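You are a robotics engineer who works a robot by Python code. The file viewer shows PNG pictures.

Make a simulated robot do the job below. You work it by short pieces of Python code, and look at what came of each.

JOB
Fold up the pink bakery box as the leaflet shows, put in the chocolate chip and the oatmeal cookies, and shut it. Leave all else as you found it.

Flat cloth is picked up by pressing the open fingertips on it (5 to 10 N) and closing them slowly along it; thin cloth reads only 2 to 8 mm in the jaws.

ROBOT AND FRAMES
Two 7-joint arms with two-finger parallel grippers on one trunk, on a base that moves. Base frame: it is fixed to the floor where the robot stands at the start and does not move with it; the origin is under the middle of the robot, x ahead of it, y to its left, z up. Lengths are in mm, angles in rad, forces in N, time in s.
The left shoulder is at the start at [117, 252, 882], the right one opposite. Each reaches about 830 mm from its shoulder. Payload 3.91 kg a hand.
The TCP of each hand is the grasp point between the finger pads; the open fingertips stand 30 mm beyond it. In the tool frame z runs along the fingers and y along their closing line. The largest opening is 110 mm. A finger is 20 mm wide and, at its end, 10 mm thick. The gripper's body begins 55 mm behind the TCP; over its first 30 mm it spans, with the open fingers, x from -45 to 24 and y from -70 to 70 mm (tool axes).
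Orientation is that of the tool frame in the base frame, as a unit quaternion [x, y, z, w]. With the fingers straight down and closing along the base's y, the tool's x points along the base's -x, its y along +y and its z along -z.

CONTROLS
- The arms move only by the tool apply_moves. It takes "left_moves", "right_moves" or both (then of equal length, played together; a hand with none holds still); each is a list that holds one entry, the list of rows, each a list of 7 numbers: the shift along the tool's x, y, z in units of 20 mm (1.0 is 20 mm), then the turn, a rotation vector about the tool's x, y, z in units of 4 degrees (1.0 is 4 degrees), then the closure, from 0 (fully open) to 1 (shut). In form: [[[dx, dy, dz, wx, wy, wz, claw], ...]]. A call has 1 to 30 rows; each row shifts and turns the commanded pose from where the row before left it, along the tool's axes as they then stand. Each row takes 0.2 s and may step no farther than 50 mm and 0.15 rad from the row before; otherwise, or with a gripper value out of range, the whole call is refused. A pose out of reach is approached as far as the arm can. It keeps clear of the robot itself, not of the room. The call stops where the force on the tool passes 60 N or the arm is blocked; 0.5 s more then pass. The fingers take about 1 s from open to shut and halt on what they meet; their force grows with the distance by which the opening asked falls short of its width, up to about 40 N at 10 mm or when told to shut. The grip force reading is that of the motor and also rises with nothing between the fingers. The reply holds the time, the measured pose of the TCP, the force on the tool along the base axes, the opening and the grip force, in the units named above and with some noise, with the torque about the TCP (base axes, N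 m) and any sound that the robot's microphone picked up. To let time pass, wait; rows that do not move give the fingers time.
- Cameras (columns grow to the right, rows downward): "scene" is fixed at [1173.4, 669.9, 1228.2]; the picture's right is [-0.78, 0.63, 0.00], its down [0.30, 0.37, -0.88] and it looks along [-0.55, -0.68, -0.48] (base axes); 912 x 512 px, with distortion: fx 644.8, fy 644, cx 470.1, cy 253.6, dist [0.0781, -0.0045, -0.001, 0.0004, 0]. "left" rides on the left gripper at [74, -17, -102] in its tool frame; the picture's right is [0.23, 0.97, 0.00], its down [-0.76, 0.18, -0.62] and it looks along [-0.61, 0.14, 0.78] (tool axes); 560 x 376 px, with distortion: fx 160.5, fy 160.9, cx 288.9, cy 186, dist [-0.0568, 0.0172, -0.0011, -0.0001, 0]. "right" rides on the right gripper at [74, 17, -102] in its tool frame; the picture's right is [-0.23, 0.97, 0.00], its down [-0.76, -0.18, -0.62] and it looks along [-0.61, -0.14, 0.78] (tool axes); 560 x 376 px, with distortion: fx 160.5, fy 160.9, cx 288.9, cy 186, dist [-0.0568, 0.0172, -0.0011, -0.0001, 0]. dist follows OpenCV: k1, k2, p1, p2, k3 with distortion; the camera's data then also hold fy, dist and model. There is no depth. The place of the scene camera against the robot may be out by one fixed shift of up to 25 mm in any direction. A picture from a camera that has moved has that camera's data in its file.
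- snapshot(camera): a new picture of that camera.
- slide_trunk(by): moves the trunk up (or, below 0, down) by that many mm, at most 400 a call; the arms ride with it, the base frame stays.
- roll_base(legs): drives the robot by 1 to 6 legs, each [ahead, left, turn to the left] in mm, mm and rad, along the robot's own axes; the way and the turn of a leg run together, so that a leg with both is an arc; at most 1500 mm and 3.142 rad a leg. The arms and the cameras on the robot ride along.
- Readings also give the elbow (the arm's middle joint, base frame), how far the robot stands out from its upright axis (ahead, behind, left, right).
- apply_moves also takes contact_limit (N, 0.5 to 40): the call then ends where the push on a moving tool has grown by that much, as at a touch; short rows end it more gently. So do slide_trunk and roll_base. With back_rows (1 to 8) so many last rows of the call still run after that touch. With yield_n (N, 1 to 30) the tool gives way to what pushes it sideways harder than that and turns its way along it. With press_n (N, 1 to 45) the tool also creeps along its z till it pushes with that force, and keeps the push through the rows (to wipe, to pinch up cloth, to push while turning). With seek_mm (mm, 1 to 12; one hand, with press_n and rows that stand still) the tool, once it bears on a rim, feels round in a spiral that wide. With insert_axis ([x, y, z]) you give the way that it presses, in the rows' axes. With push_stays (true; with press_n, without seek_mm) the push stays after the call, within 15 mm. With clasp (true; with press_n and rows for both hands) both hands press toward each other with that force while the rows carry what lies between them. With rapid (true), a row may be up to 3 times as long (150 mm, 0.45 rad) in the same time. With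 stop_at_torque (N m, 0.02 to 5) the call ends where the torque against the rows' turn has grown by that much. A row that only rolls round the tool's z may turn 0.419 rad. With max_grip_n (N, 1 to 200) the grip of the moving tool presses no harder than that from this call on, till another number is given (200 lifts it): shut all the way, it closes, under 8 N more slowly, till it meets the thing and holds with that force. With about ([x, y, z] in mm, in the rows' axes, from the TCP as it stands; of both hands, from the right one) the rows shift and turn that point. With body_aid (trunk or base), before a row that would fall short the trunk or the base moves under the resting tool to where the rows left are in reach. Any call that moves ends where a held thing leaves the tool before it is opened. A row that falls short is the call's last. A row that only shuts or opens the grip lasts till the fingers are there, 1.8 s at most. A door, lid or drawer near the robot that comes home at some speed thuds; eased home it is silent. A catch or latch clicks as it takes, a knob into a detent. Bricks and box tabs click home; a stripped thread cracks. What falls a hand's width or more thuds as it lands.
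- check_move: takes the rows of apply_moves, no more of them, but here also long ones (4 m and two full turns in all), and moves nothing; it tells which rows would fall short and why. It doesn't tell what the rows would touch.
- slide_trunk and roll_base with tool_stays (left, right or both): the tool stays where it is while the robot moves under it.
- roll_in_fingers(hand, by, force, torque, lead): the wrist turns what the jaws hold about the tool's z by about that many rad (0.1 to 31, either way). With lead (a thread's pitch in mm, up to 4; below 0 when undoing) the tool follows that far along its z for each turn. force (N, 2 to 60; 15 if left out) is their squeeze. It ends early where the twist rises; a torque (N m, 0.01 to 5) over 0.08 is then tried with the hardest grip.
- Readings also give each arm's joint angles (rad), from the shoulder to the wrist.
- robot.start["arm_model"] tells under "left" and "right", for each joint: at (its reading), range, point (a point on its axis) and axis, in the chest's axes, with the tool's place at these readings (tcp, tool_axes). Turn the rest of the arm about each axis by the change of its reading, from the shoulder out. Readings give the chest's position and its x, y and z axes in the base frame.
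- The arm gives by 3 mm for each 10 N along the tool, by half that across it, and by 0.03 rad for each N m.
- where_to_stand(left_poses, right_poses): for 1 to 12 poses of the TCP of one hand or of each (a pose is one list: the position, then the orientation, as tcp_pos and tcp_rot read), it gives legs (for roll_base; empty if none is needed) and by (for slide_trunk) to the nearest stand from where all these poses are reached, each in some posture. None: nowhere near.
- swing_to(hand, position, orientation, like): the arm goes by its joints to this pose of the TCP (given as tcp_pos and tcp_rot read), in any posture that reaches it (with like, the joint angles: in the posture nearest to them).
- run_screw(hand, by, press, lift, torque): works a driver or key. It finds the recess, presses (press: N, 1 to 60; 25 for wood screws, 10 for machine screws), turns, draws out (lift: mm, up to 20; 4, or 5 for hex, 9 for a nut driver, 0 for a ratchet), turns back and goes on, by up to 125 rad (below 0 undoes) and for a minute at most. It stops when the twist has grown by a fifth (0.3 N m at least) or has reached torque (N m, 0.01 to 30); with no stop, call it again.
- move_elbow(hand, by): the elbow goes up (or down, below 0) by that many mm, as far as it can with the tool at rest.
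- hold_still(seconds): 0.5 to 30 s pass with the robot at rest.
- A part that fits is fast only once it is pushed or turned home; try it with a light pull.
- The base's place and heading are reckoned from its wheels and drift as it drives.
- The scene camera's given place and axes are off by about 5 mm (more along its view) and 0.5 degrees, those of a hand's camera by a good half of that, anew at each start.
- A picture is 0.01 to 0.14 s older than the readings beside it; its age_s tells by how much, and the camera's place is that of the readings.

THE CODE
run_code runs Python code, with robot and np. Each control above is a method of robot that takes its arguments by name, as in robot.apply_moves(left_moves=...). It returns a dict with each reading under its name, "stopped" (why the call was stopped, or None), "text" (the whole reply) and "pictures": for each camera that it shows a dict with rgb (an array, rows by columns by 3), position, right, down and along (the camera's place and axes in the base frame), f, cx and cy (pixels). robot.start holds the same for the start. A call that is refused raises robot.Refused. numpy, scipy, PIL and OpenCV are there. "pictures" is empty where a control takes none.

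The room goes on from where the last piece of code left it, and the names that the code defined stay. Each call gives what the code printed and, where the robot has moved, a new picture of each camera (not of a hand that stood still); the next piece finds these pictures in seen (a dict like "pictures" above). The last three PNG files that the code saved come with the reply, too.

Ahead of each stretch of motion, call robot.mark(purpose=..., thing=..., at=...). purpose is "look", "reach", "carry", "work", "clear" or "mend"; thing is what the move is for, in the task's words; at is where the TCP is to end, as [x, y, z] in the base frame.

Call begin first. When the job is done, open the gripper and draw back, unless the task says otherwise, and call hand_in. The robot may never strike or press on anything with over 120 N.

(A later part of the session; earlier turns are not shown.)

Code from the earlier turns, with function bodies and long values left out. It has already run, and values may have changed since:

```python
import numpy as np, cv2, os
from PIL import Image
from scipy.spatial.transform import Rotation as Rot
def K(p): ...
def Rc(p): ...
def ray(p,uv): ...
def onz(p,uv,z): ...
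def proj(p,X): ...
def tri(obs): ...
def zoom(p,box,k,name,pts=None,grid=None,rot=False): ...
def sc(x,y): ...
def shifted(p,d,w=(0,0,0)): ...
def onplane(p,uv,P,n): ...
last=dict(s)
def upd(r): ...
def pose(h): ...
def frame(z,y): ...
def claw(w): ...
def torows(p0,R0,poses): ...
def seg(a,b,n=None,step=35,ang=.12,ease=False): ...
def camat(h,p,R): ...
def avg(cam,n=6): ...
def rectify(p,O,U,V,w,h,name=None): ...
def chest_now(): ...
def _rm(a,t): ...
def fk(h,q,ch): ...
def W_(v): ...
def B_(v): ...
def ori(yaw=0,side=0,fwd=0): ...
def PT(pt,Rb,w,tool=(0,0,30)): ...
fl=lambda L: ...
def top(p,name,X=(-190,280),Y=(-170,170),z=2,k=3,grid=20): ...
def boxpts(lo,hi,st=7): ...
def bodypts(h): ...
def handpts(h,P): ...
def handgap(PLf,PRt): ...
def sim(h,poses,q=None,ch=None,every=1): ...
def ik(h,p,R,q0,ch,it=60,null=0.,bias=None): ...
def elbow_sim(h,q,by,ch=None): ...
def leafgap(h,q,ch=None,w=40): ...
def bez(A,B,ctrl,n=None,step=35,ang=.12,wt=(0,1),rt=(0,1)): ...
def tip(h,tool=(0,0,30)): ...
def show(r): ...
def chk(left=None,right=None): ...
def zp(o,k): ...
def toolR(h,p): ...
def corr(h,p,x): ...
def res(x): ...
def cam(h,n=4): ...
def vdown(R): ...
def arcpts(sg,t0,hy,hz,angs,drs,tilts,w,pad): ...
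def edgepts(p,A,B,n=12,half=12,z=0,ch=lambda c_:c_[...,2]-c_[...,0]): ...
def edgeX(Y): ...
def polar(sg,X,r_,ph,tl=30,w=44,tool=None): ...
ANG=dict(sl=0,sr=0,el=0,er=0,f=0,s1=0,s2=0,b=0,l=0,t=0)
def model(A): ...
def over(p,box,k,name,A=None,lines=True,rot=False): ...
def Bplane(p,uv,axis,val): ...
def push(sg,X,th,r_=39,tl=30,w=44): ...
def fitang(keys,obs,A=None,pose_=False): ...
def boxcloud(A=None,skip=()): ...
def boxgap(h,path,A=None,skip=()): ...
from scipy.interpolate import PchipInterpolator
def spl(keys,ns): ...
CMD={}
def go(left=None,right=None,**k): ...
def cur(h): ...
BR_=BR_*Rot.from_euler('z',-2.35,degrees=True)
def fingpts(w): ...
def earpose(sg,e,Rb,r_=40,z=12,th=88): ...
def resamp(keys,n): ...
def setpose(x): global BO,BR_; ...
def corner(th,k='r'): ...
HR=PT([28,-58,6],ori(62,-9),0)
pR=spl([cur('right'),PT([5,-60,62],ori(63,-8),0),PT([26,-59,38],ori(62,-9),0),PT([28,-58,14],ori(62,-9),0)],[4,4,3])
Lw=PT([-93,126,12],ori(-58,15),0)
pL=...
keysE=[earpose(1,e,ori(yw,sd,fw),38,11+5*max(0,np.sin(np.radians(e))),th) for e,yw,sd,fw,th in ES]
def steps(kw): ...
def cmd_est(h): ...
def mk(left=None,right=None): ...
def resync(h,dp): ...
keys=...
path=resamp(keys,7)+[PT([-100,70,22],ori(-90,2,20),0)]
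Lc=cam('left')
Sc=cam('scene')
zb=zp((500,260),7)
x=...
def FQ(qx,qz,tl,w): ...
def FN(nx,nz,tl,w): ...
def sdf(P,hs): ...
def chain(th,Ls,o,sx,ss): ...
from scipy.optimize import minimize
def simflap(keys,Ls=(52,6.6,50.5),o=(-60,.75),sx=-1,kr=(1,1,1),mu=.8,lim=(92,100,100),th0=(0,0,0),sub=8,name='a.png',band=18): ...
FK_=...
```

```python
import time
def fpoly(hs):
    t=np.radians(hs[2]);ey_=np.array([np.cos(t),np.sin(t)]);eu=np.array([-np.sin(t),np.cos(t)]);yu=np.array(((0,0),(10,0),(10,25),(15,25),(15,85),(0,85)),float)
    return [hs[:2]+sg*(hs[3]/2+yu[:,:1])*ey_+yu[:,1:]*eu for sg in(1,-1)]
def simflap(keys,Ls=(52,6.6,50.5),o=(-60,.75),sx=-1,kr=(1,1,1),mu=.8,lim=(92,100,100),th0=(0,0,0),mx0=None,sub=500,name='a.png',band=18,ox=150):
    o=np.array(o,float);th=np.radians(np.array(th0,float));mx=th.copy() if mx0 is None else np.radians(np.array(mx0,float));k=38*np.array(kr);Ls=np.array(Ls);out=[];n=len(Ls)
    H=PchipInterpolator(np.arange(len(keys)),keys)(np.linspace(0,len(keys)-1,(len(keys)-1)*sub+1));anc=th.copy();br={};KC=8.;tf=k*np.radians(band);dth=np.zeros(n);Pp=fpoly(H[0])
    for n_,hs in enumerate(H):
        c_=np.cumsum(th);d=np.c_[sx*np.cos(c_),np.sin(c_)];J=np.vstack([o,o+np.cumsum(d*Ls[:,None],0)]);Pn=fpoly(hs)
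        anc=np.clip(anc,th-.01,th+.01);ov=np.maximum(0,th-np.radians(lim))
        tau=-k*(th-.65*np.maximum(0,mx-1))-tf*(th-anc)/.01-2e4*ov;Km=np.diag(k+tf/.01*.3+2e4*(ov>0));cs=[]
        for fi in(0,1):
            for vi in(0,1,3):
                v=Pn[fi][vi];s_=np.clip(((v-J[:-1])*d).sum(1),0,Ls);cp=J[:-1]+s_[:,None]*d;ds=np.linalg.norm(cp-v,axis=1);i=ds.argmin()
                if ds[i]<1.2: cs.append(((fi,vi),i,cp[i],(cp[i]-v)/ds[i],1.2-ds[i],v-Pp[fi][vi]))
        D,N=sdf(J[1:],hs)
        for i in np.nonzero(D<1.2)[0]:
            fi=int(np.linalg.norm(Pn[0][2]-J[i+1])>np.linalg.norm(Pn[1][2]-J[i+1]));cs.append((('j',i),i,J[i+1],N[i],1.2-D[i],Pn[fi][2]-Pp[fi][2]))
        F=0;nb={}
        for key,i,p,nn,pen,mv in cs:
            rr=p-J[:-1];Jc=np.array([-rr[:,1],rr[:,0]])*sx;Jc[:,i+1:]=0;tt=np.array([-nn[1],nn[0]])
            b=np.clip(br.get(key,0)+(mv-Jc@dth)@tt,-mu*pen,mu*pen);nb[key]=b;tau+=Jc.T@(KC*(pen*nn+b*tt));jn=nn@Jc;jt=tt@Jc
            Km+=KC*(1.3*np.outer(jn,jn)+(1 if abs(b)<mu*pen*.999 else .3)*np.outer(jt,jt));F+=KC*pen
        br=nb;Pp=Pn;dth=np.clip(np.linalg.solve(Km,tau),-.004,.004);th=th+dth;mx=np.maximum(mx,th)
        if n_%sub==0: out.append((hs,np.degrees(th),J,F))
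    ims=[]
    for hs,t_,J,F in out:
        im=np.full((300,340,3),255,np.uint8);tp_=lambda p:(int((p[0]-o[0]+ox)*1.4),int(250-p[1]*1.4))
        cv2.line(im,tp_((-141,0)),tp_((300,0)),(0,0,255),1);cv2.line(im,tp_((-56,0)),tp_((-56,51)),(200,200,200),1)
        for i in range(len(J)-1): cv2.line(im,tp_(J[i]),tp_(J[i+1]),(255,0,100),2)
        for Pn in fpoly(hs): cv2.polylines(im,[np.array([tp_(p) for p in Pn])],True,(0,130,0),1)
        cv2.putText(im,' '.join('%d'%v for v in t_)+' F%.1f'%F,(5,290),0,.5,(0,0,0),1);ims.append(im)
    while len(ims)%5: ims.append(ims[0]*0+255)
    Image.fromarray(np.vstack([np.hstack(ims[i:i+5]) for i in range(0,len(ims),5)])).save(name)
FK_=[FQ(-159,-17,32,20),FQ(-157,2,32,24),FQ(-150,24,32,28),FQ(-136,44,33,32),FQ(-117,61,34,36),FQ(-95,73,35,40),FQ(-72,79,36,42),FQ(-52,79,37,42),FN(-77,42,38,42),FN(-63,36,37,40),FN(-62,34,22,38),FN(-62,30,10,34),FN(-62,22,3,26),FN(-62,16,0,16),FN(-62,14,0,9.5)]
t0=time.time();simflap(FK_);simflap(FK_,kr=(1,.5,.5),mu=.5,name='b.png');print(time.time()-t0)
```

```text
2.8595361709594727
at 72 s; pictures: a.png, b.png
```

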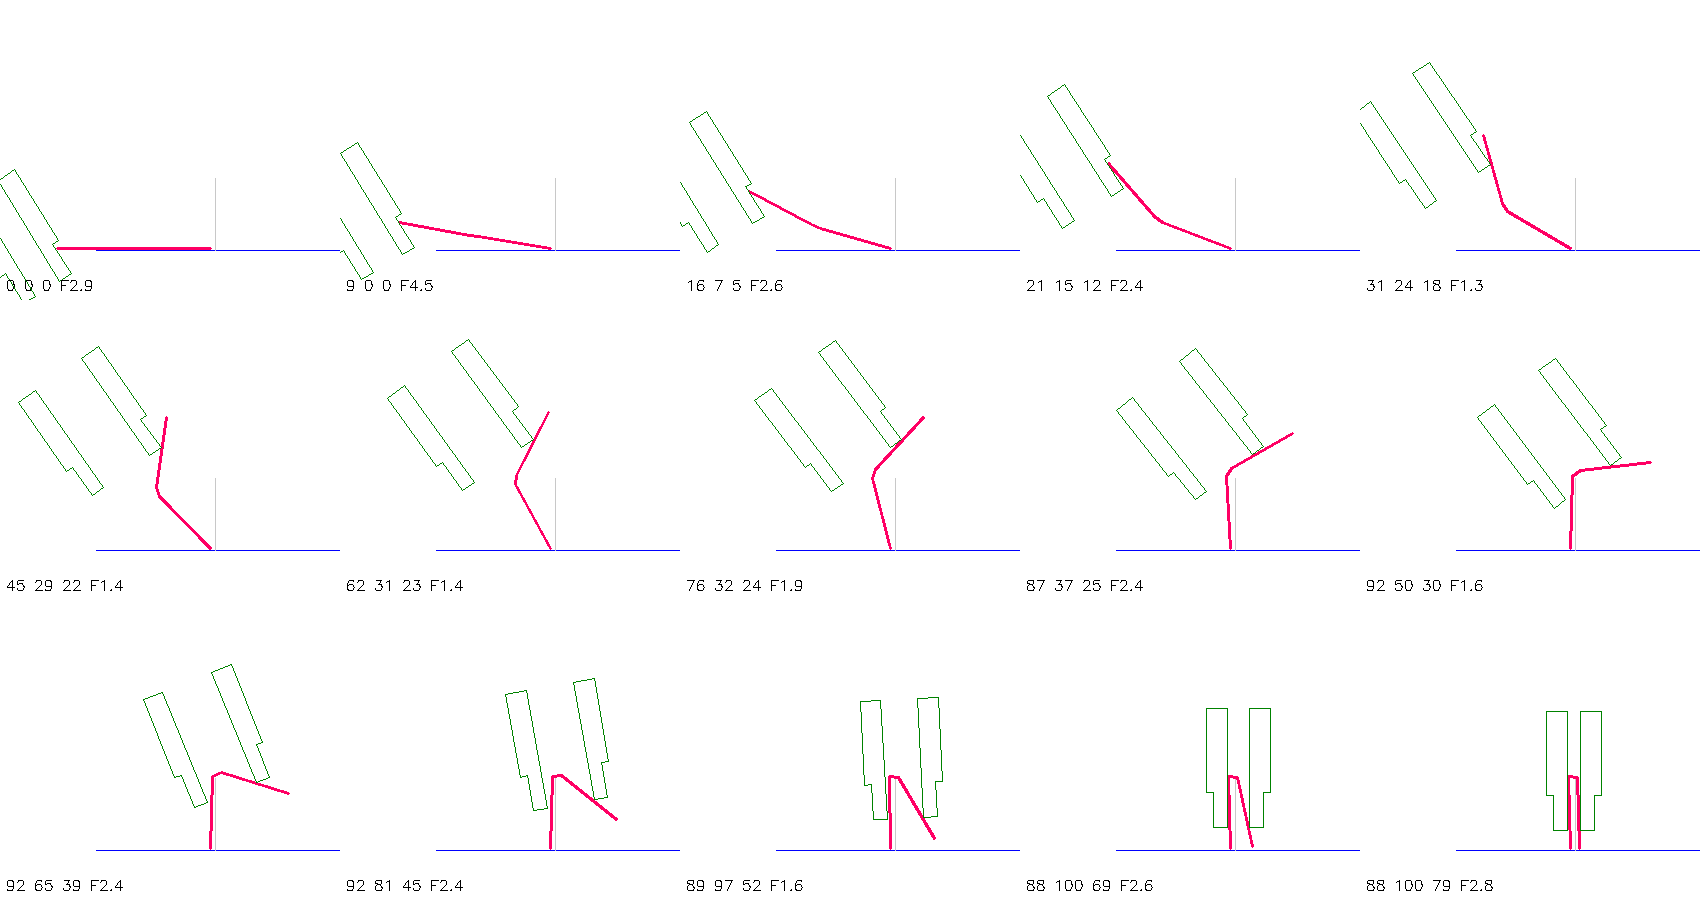

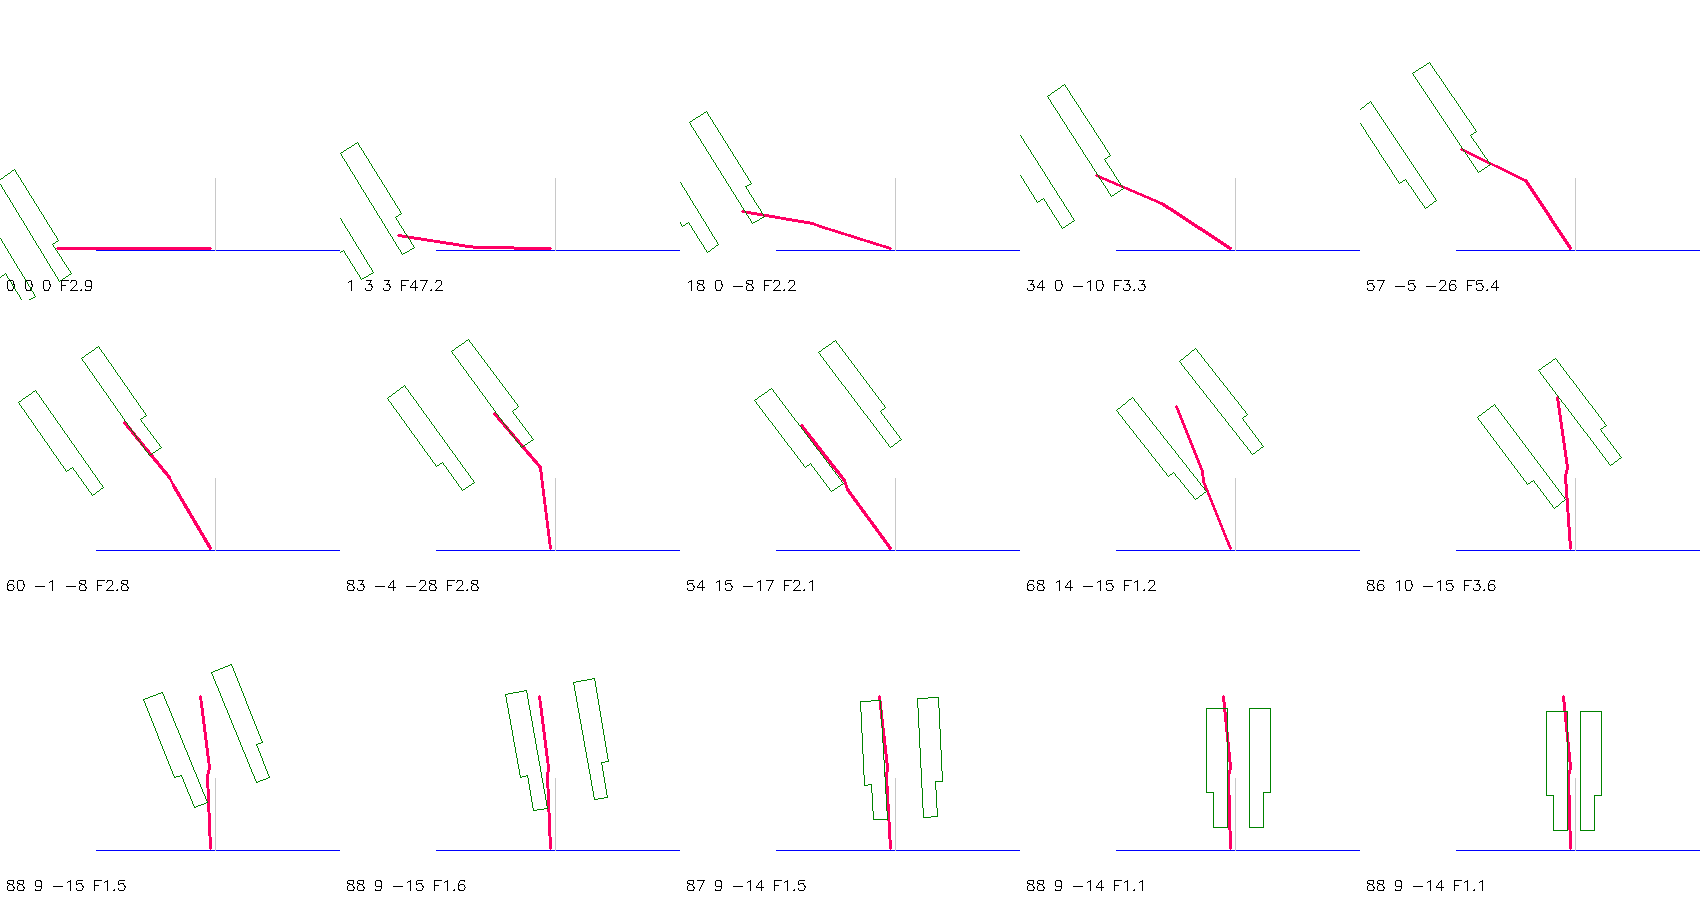

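```python
def H2P(hs,Y=42,side=0): return PT([hs[0],Y,hs[1]],ori(-90,side,hs[2]),hs[3])
FK_=[FQ(-159,-16,33,14),FQ(-157.5,2,33,18),FQ(-150,23,33,24),FQ(-136,43,34,30),FQ(-117,60,35,36),FQ(-95,72,36,40),FQ(-72,79,37,42),FQ(-52,79,38,42),FN(-77,42,38,42),FN(-63,36,37,40),FN(-62,34,22,38),FN(-62,30,10,34),FN(-62,22,3,26),FN(-62,16,0,16),FN(-62,14,0,9.5)]
app=[cur('left'),H2P(FQ(-150,26,27,4),52),H2P(FQ(-178,5,32,9),44),H2P(FQ(-171,-12,33,12)),H2P(FK_[0])]
pA=spl(app,[3,2,2,2]);pB=resamp([H2P(k) for k in FK_[:5]],8)
print(boxgap('left',pA),steps(mk(left=pA+pB)));q=sim('left',pA+pB,every=2);sim('left',[H2P(k) for k in FK_[5:]],q,every=3)
print([round(handgap(H2P(k),cur('right'))) for k in FK_]);chk(left=pA+pB+[H2P(k) for k in FK_[5:]])
```

```text
[17, 16, 14, 15, 10, 9, 9, 6, 1] {'left_moves': (25, np.float64(0.051))}
  left 0 [ 2.01  0.6  -1.78  2.38  0.93 -1.45  0.08] 0.0 elbow [ 534.  625. 1050.] leaf [605. 395. 333.]
  left 2 [ 1.97  0.53 -1.84  2.51  0.78 -1.59  0.26] 3.8 elbow [ 545.  606. 1035.] leaf [594. 404. 338.]
  left 4 [ 1.71  0.47 -1.82  2.51  0.49 -1.78  0.23] 27.0 elbow [531. 587. 956.] leaf [579. 397. 330.]
  left 6 [ 1.68  0.5  -1.87  2.51  0.39 -1.76  0.23] 10.4 elbow [523. 594. 948.] leaf [585. 403. 336.]
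  left 8 [ 1.69  0.52 -1.87  2.51  0.39 -1.72  0.22] 0.0 elbow [521. 600. 952.] leaf [589. 405. 337.]
  left 10 [ 1.71  0.5  -1.82  2.51  0.45 -1.75  0.21] 9.0 elbow [527. 596. 958.] leaf [586. 401. 333.]
  left 12 [ 1.74  0.49 -1.76  2.51  0.54 -1.77  0.19] 15.8 elbow [533. 592. 968.] leaf [583. 397. 329.]
  left 14 [ 1.77  0.49 -1.71  2.51  0.59 -1.78  0.17] 15.7 elbow [537. 593. 978.] leaf [583. 396. 327.]
  left 16 [ 1.81  0.51 -1.66  2.51  0.62 -1.77  0.15] 7.5 elbow [538. 598. 990.] leaf [587. 398. 327.]
  left 0 [ 1.83  0.52 -1.63  2.49  0.64 -1.74  0.11] 0.0 elbow [ 539.  602. 1000.] leaf [590. 396. 325.]
  left 3 [ 1.86  0.53 -1.61  2.33  0.64 -1.61  0.  ] 0.0 elbow [ 541.  603. 1008.] leaf [591. 370. 302.]
  left 6 [ 1.9   0.44 -1.51  1.94  1.22 -1.56 -0.29] 0.0 elbow [ 557.  580. 1022.] leaf [575. 322. 282.]
  left 9 [ 1.88  0.41 -1.51  1.83  1.36 -1.59 -0.37] 0.0 elbow [ 560.  569. 1013.] leaf [566. 310. 274.]
[124, 125, 122, 114, 102, 83, 64, 53, 48, 40, 34, 20, 13, 13, 14]
left hand would fall short: row 3, 4, 5, 6, 7, 8, 10, 11, 12, 13, 14, 15, 16, 17 (row 3: joint 4 at its end (1 is at the shoulder); short by 3.0 mm and 0.0 rad; another posture of the arm reaches the last pose; with body_aid the robot looks for a place from which the rows are in reach)
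at 72 s; pictures: scene
```

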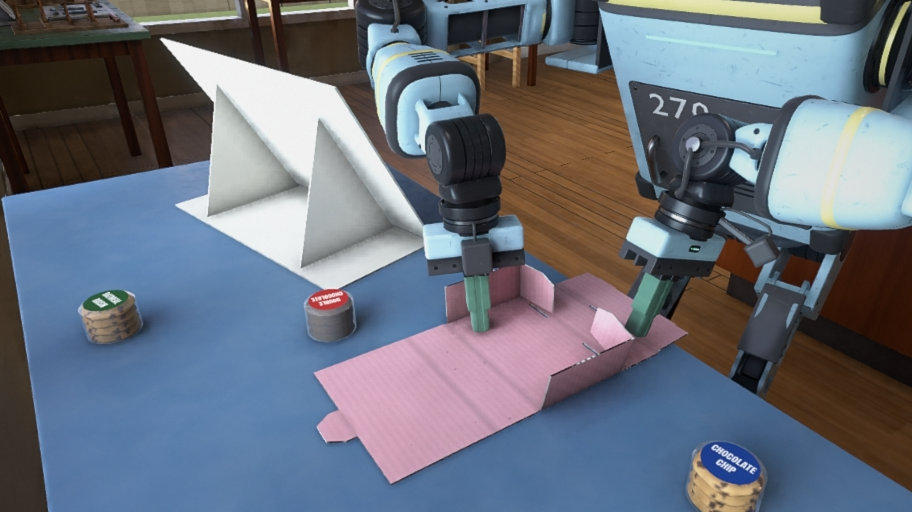

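```python
SD=[-12,-13,-14,-13,-11,-8,-5,-2,0,2,4,5,5,5,5];YY=[38,38,38,39,41,43,45,47,49,50,50,50,50,50,50]
FP=[H2P(k,y,sd) for k,y,sd in zip(FK_,YY,SD)]
app=[cur('left'),H2P(FQ(-150,25,24,4),46,-9),H2P(FQ(-179,5,29,8),38,-13),H2P(FQ(-172,-12,32,11),38,-13),FP[0]]
pA=spl(app,[3,2,2,2]);pB=resamp(FP[:5],8)
print(boxgap('left',pA),steps(mk(left=pA+pB)));q=sim('left',pA+pB,every=3)
print([round(handgap(k,cur('right'))) for k in FP])
resync('left',[-.4,-1.3,-1.4])
if chk(left=pA+pB+FP[5:]):
    robot.mark(purpose='reach',thing='front wall of the box',at=FP[0][0].tolist())
    r=go(left=pA);Lc=cam('left');over(Lc,(230,80,490,260),5,'a.png')
    if np.linalg.norm(last['left_force'])<8 and not r['stopped']:
        robot.mark(purpose='work',thing='front wall of the box (fold up)',at=FP[8][0].tolist())
        r=go(left=pB);ANG.update(f=31,s1=24,s2=18);Lc=cam('left');over(Lc,(230,60,490,240),6,'b.png');Sc=cam('scene');over(Sc,(500,230,720,420),6,'c.png')
```

```text
[16, 15, 13, 13, 10, 10, 10, 7, 1] {'left_moves': (26, np.float64(0.077))}
  left 0 [ 2.03  0.54 -1.78  2.35  0.98 -1.51  0.1 ] 0.0 elbow [ 546.  608. 1052.] leaf [597. 379. 325.]
  left 3 [ 1.97  0.29 -1.88  2.46  0.88 -1.84  0.46] 0.0 elbow [ 577.  533. 1029.] leaf [530. 366. 320.]
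  left 6 [ 1.91  0.22 -2.03  2.43  0.7  -1.89  0.56] 0.0 elbow [ 578.  511. 1004.] leaf [507. 361. 319.]
  left 9 [ 1.93  0.23 -2.02  2.42  0.69 -1.87  0.54] 0.0 elbow [ 579.  515. 1011.] leaf [512. 359. 316.]
  left 12 [ 1.97  0.22 -1.94  2.44  0.79 -1.92  0.53] 0.0 elbow [ 583.  512. 1026.] leaf [509. 358. 315.]
  left 15 [ 2.03  0.27 -1.88  2.45  0.81 -1.88  0.47] 0.0 elbow [ 581.  528. 1048.] leaf [527. 363. 315.]
  left 16 [ 2.05  0.3  -1.87  2.45  0.81 -1.84  0.43] 0.0 elbow [ 579.  537. 1056.] leaf [537. 365. 315.]
[111, 110, 106, 100, 91, 80, 66, 57, 54, 50, 44, 33, 29, 28, 28]
every row is in reach
clock: 74.3 | left_force: [-3.9, 1.3, 0.3] | left_gripper_width: 14.6 | left_grasp_force: 0.1 | right_force: [-0.7, -1.8, 13.9] | right_still pressing with: 14 | right_gripper_width: 0.1 | right_grasp_force: 30.8 | left joints allow a turn about the tool's z of: [1.92, -2.618]
   tips L [-174.02   38.16  -25.76] R [ 30.28 -57.06   3.97]
   err left [-0.76  0.03 -0.53] [ 0.06 -0.09  0.38]
clock: 76.3 | left_force: [-2.8, 0.2, 0.2] | left_gripper_width: 35.9 | left_grasp_force: 0.1 | right_force: [0.2, 0.0, 13.9] | right_still pressing with: 14 | right_gripper_width: 0.1 | right_grasp_force: 30.8 | left joints allow a turn about the tool's z of: [2.967, -2.618]
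   tips L [-140.43   40.45   46.22] R [ 29.64 -57.95   4.6 ]
   err left [-0.48 -0.72  2.25] [ 0.08 -0.07  0.47]
at 76 s; pictures: scene, left, a.png, b.png, c.png
```

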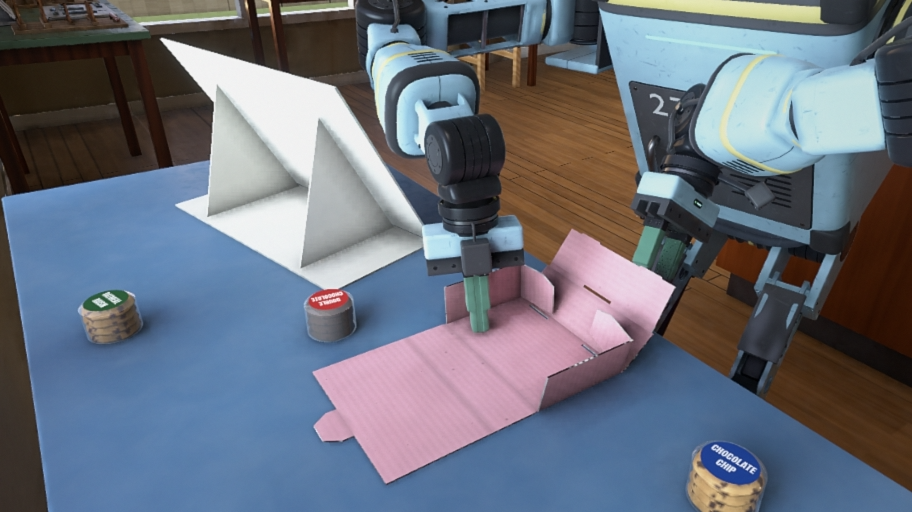

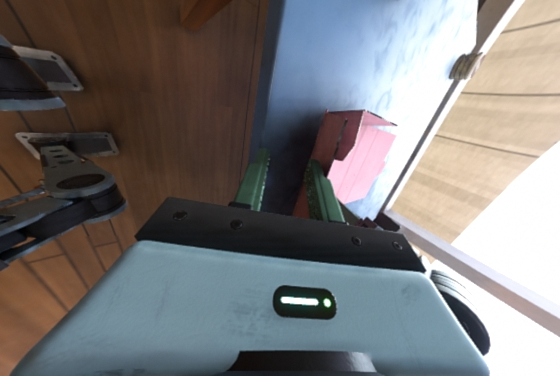

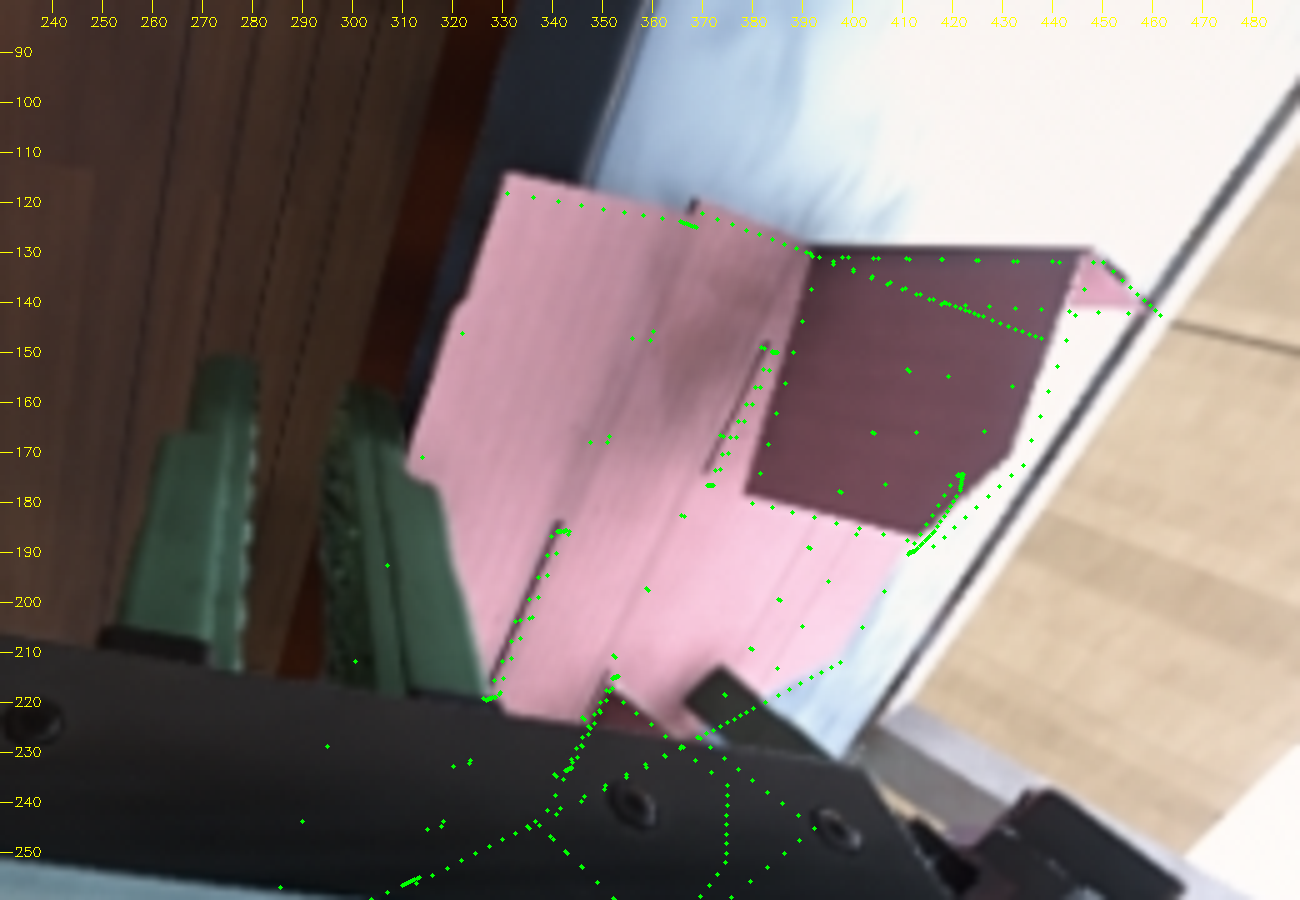

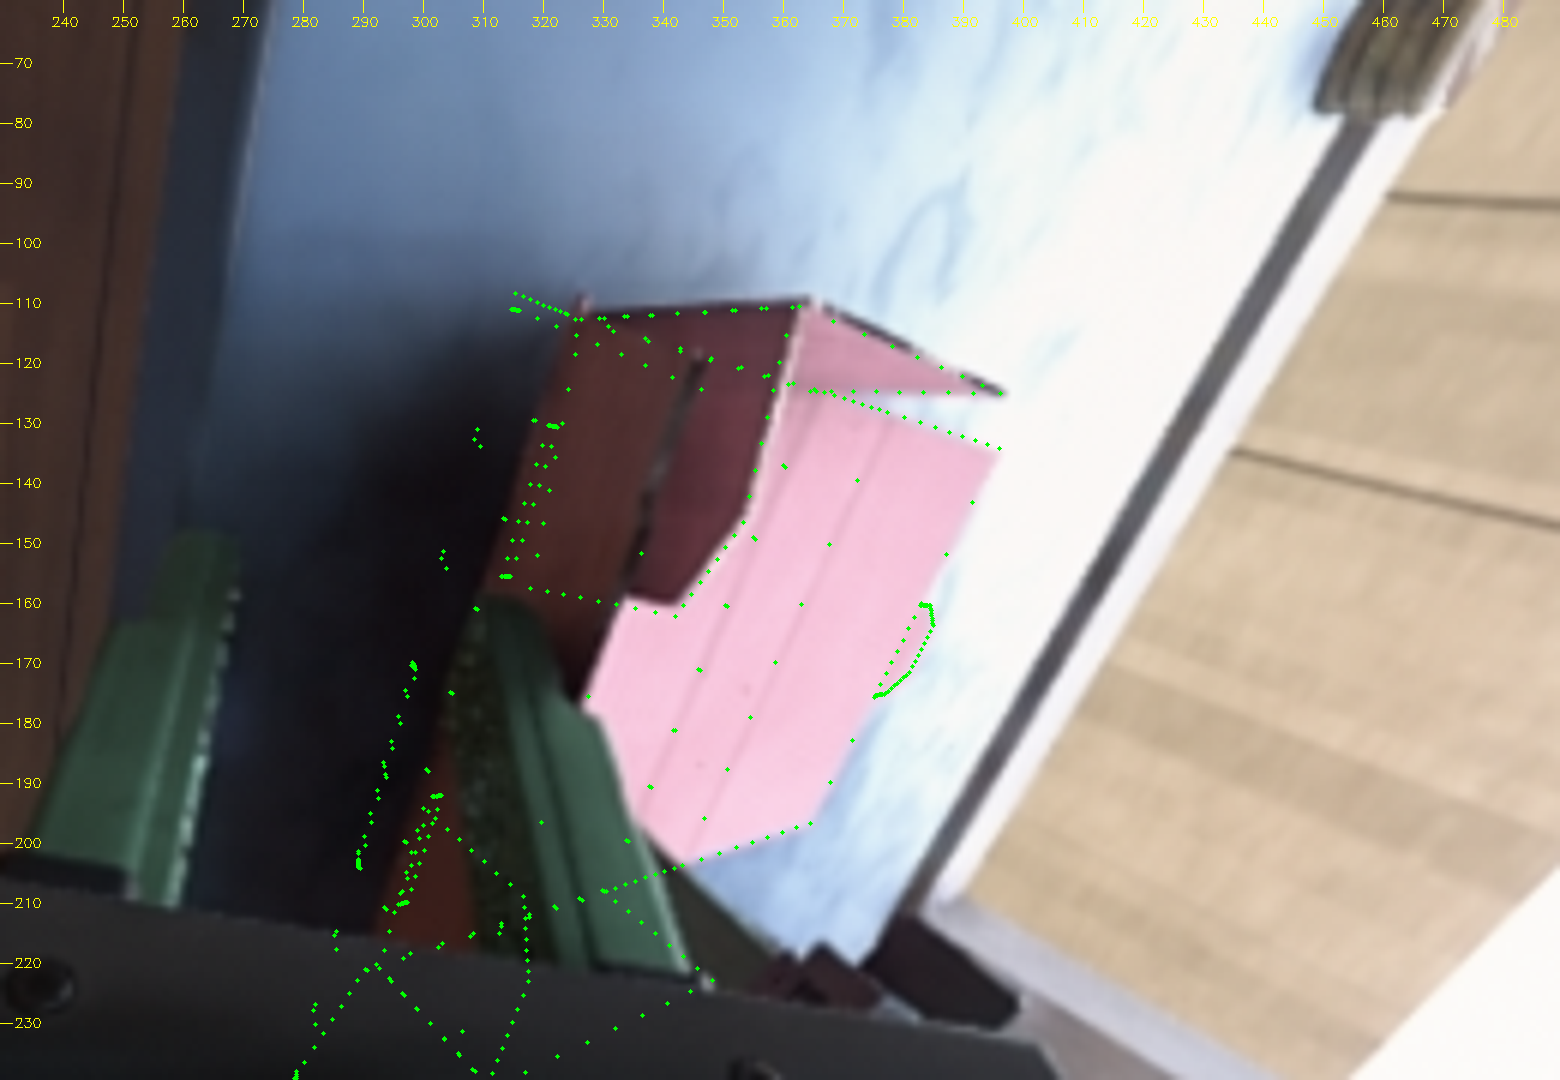

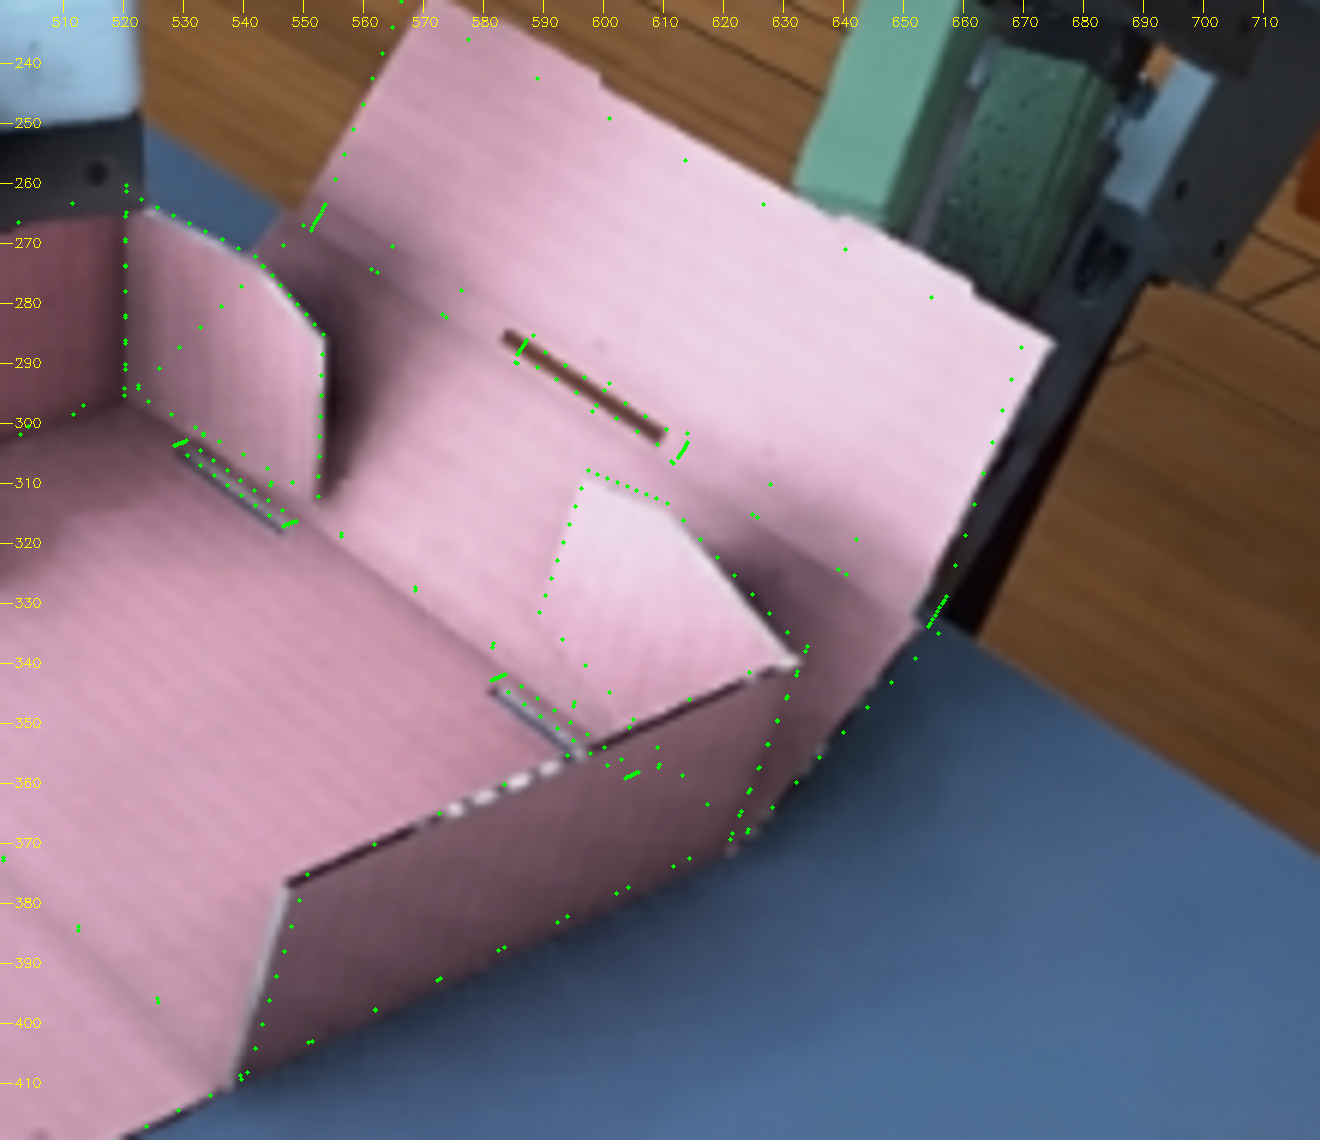

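```python
zc=zp((500,230),6)
x=fitang(['sl','el','f','s1','s2'],[(Sc,'sl',2,zc(285,884)),(Sc,'sl',3,zc(798,661)),(Sc,'el',3,zc(586,478)),(Sc,'s2',1,zc(1056,343)),(Sc,'f',1,zc(922,627)),(Sc,'sl',1,zc(230,1088)),(Sc,'l',1,(386.5,483)),(Sc,'l',2,(312,372.5)),(Sc,'slotl',2,zc(487,692)),(Sc,'slotr',2,zc(281,533)),(Sc,'tslot',1,zc(667,433)),(Sc,'tslot',3,zc(500,340))],pose_=True)
ANG.update(zip(['sl','el','f','s1','s2'],x[:5]));setpose(x)
FP=[H2P(k,y,sd) for k,y,sd in zip(FK_,YY,SD)]
path=resamp([cur('left')]+FP[5:9],8)
r=go(left=path);ANG.update(f=86,s1=35,s2=27);Lc=cam('left');over(Lc,(230,60,490,240),6,'a.png');Sc=cam('scene');over(Sc,(480,220,700,420),6,'b.png');Rcam=cam('right');over(Rcam,(320,0,560,220),6,'c.png')
```

```text
{'sl': np.float64(77.6), 'el': np.float64(84.4), 'f': np.float64(40.7), 's1': np.float64(21.7), 's2': np.float64(-8.6), 'dx': np.float64(2.8), 'dy': np.float64(1.5), 'dyaw': np.float64(-0.8)} [ 0.4  0.   0.  -0.4  0.1  0.4 -0.3  0.6 -0.3 -0.3  0.2 -0.8 -0.6  0.9  0.1 -0.5 -0.  -0.2 -0.   0.2  0.2 -0.4  0.2  0.2]
clock: 78.5 | left_force: [-3.2, -0.2, 6.0] | left_gripper_width: 42.8 | left_grasp_force: 0.6 | right_force: [3.7, -0.1, 14.2] | right_still pressing with: 14 | right_gripper_width: 0.1 | right_grasp_force: 30.7 | left joints allow a turn about the tool's z of: [3.84, -4.363]
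   tips L [-59.95  50.07  59.58] R [ 28.94 -57.99   3.61]
   err left [0.25 1.02 4.45] [-0.05 -0.62  0.22]
at 79 s; pictures: scene, left, a.png, b.png, c.png
```

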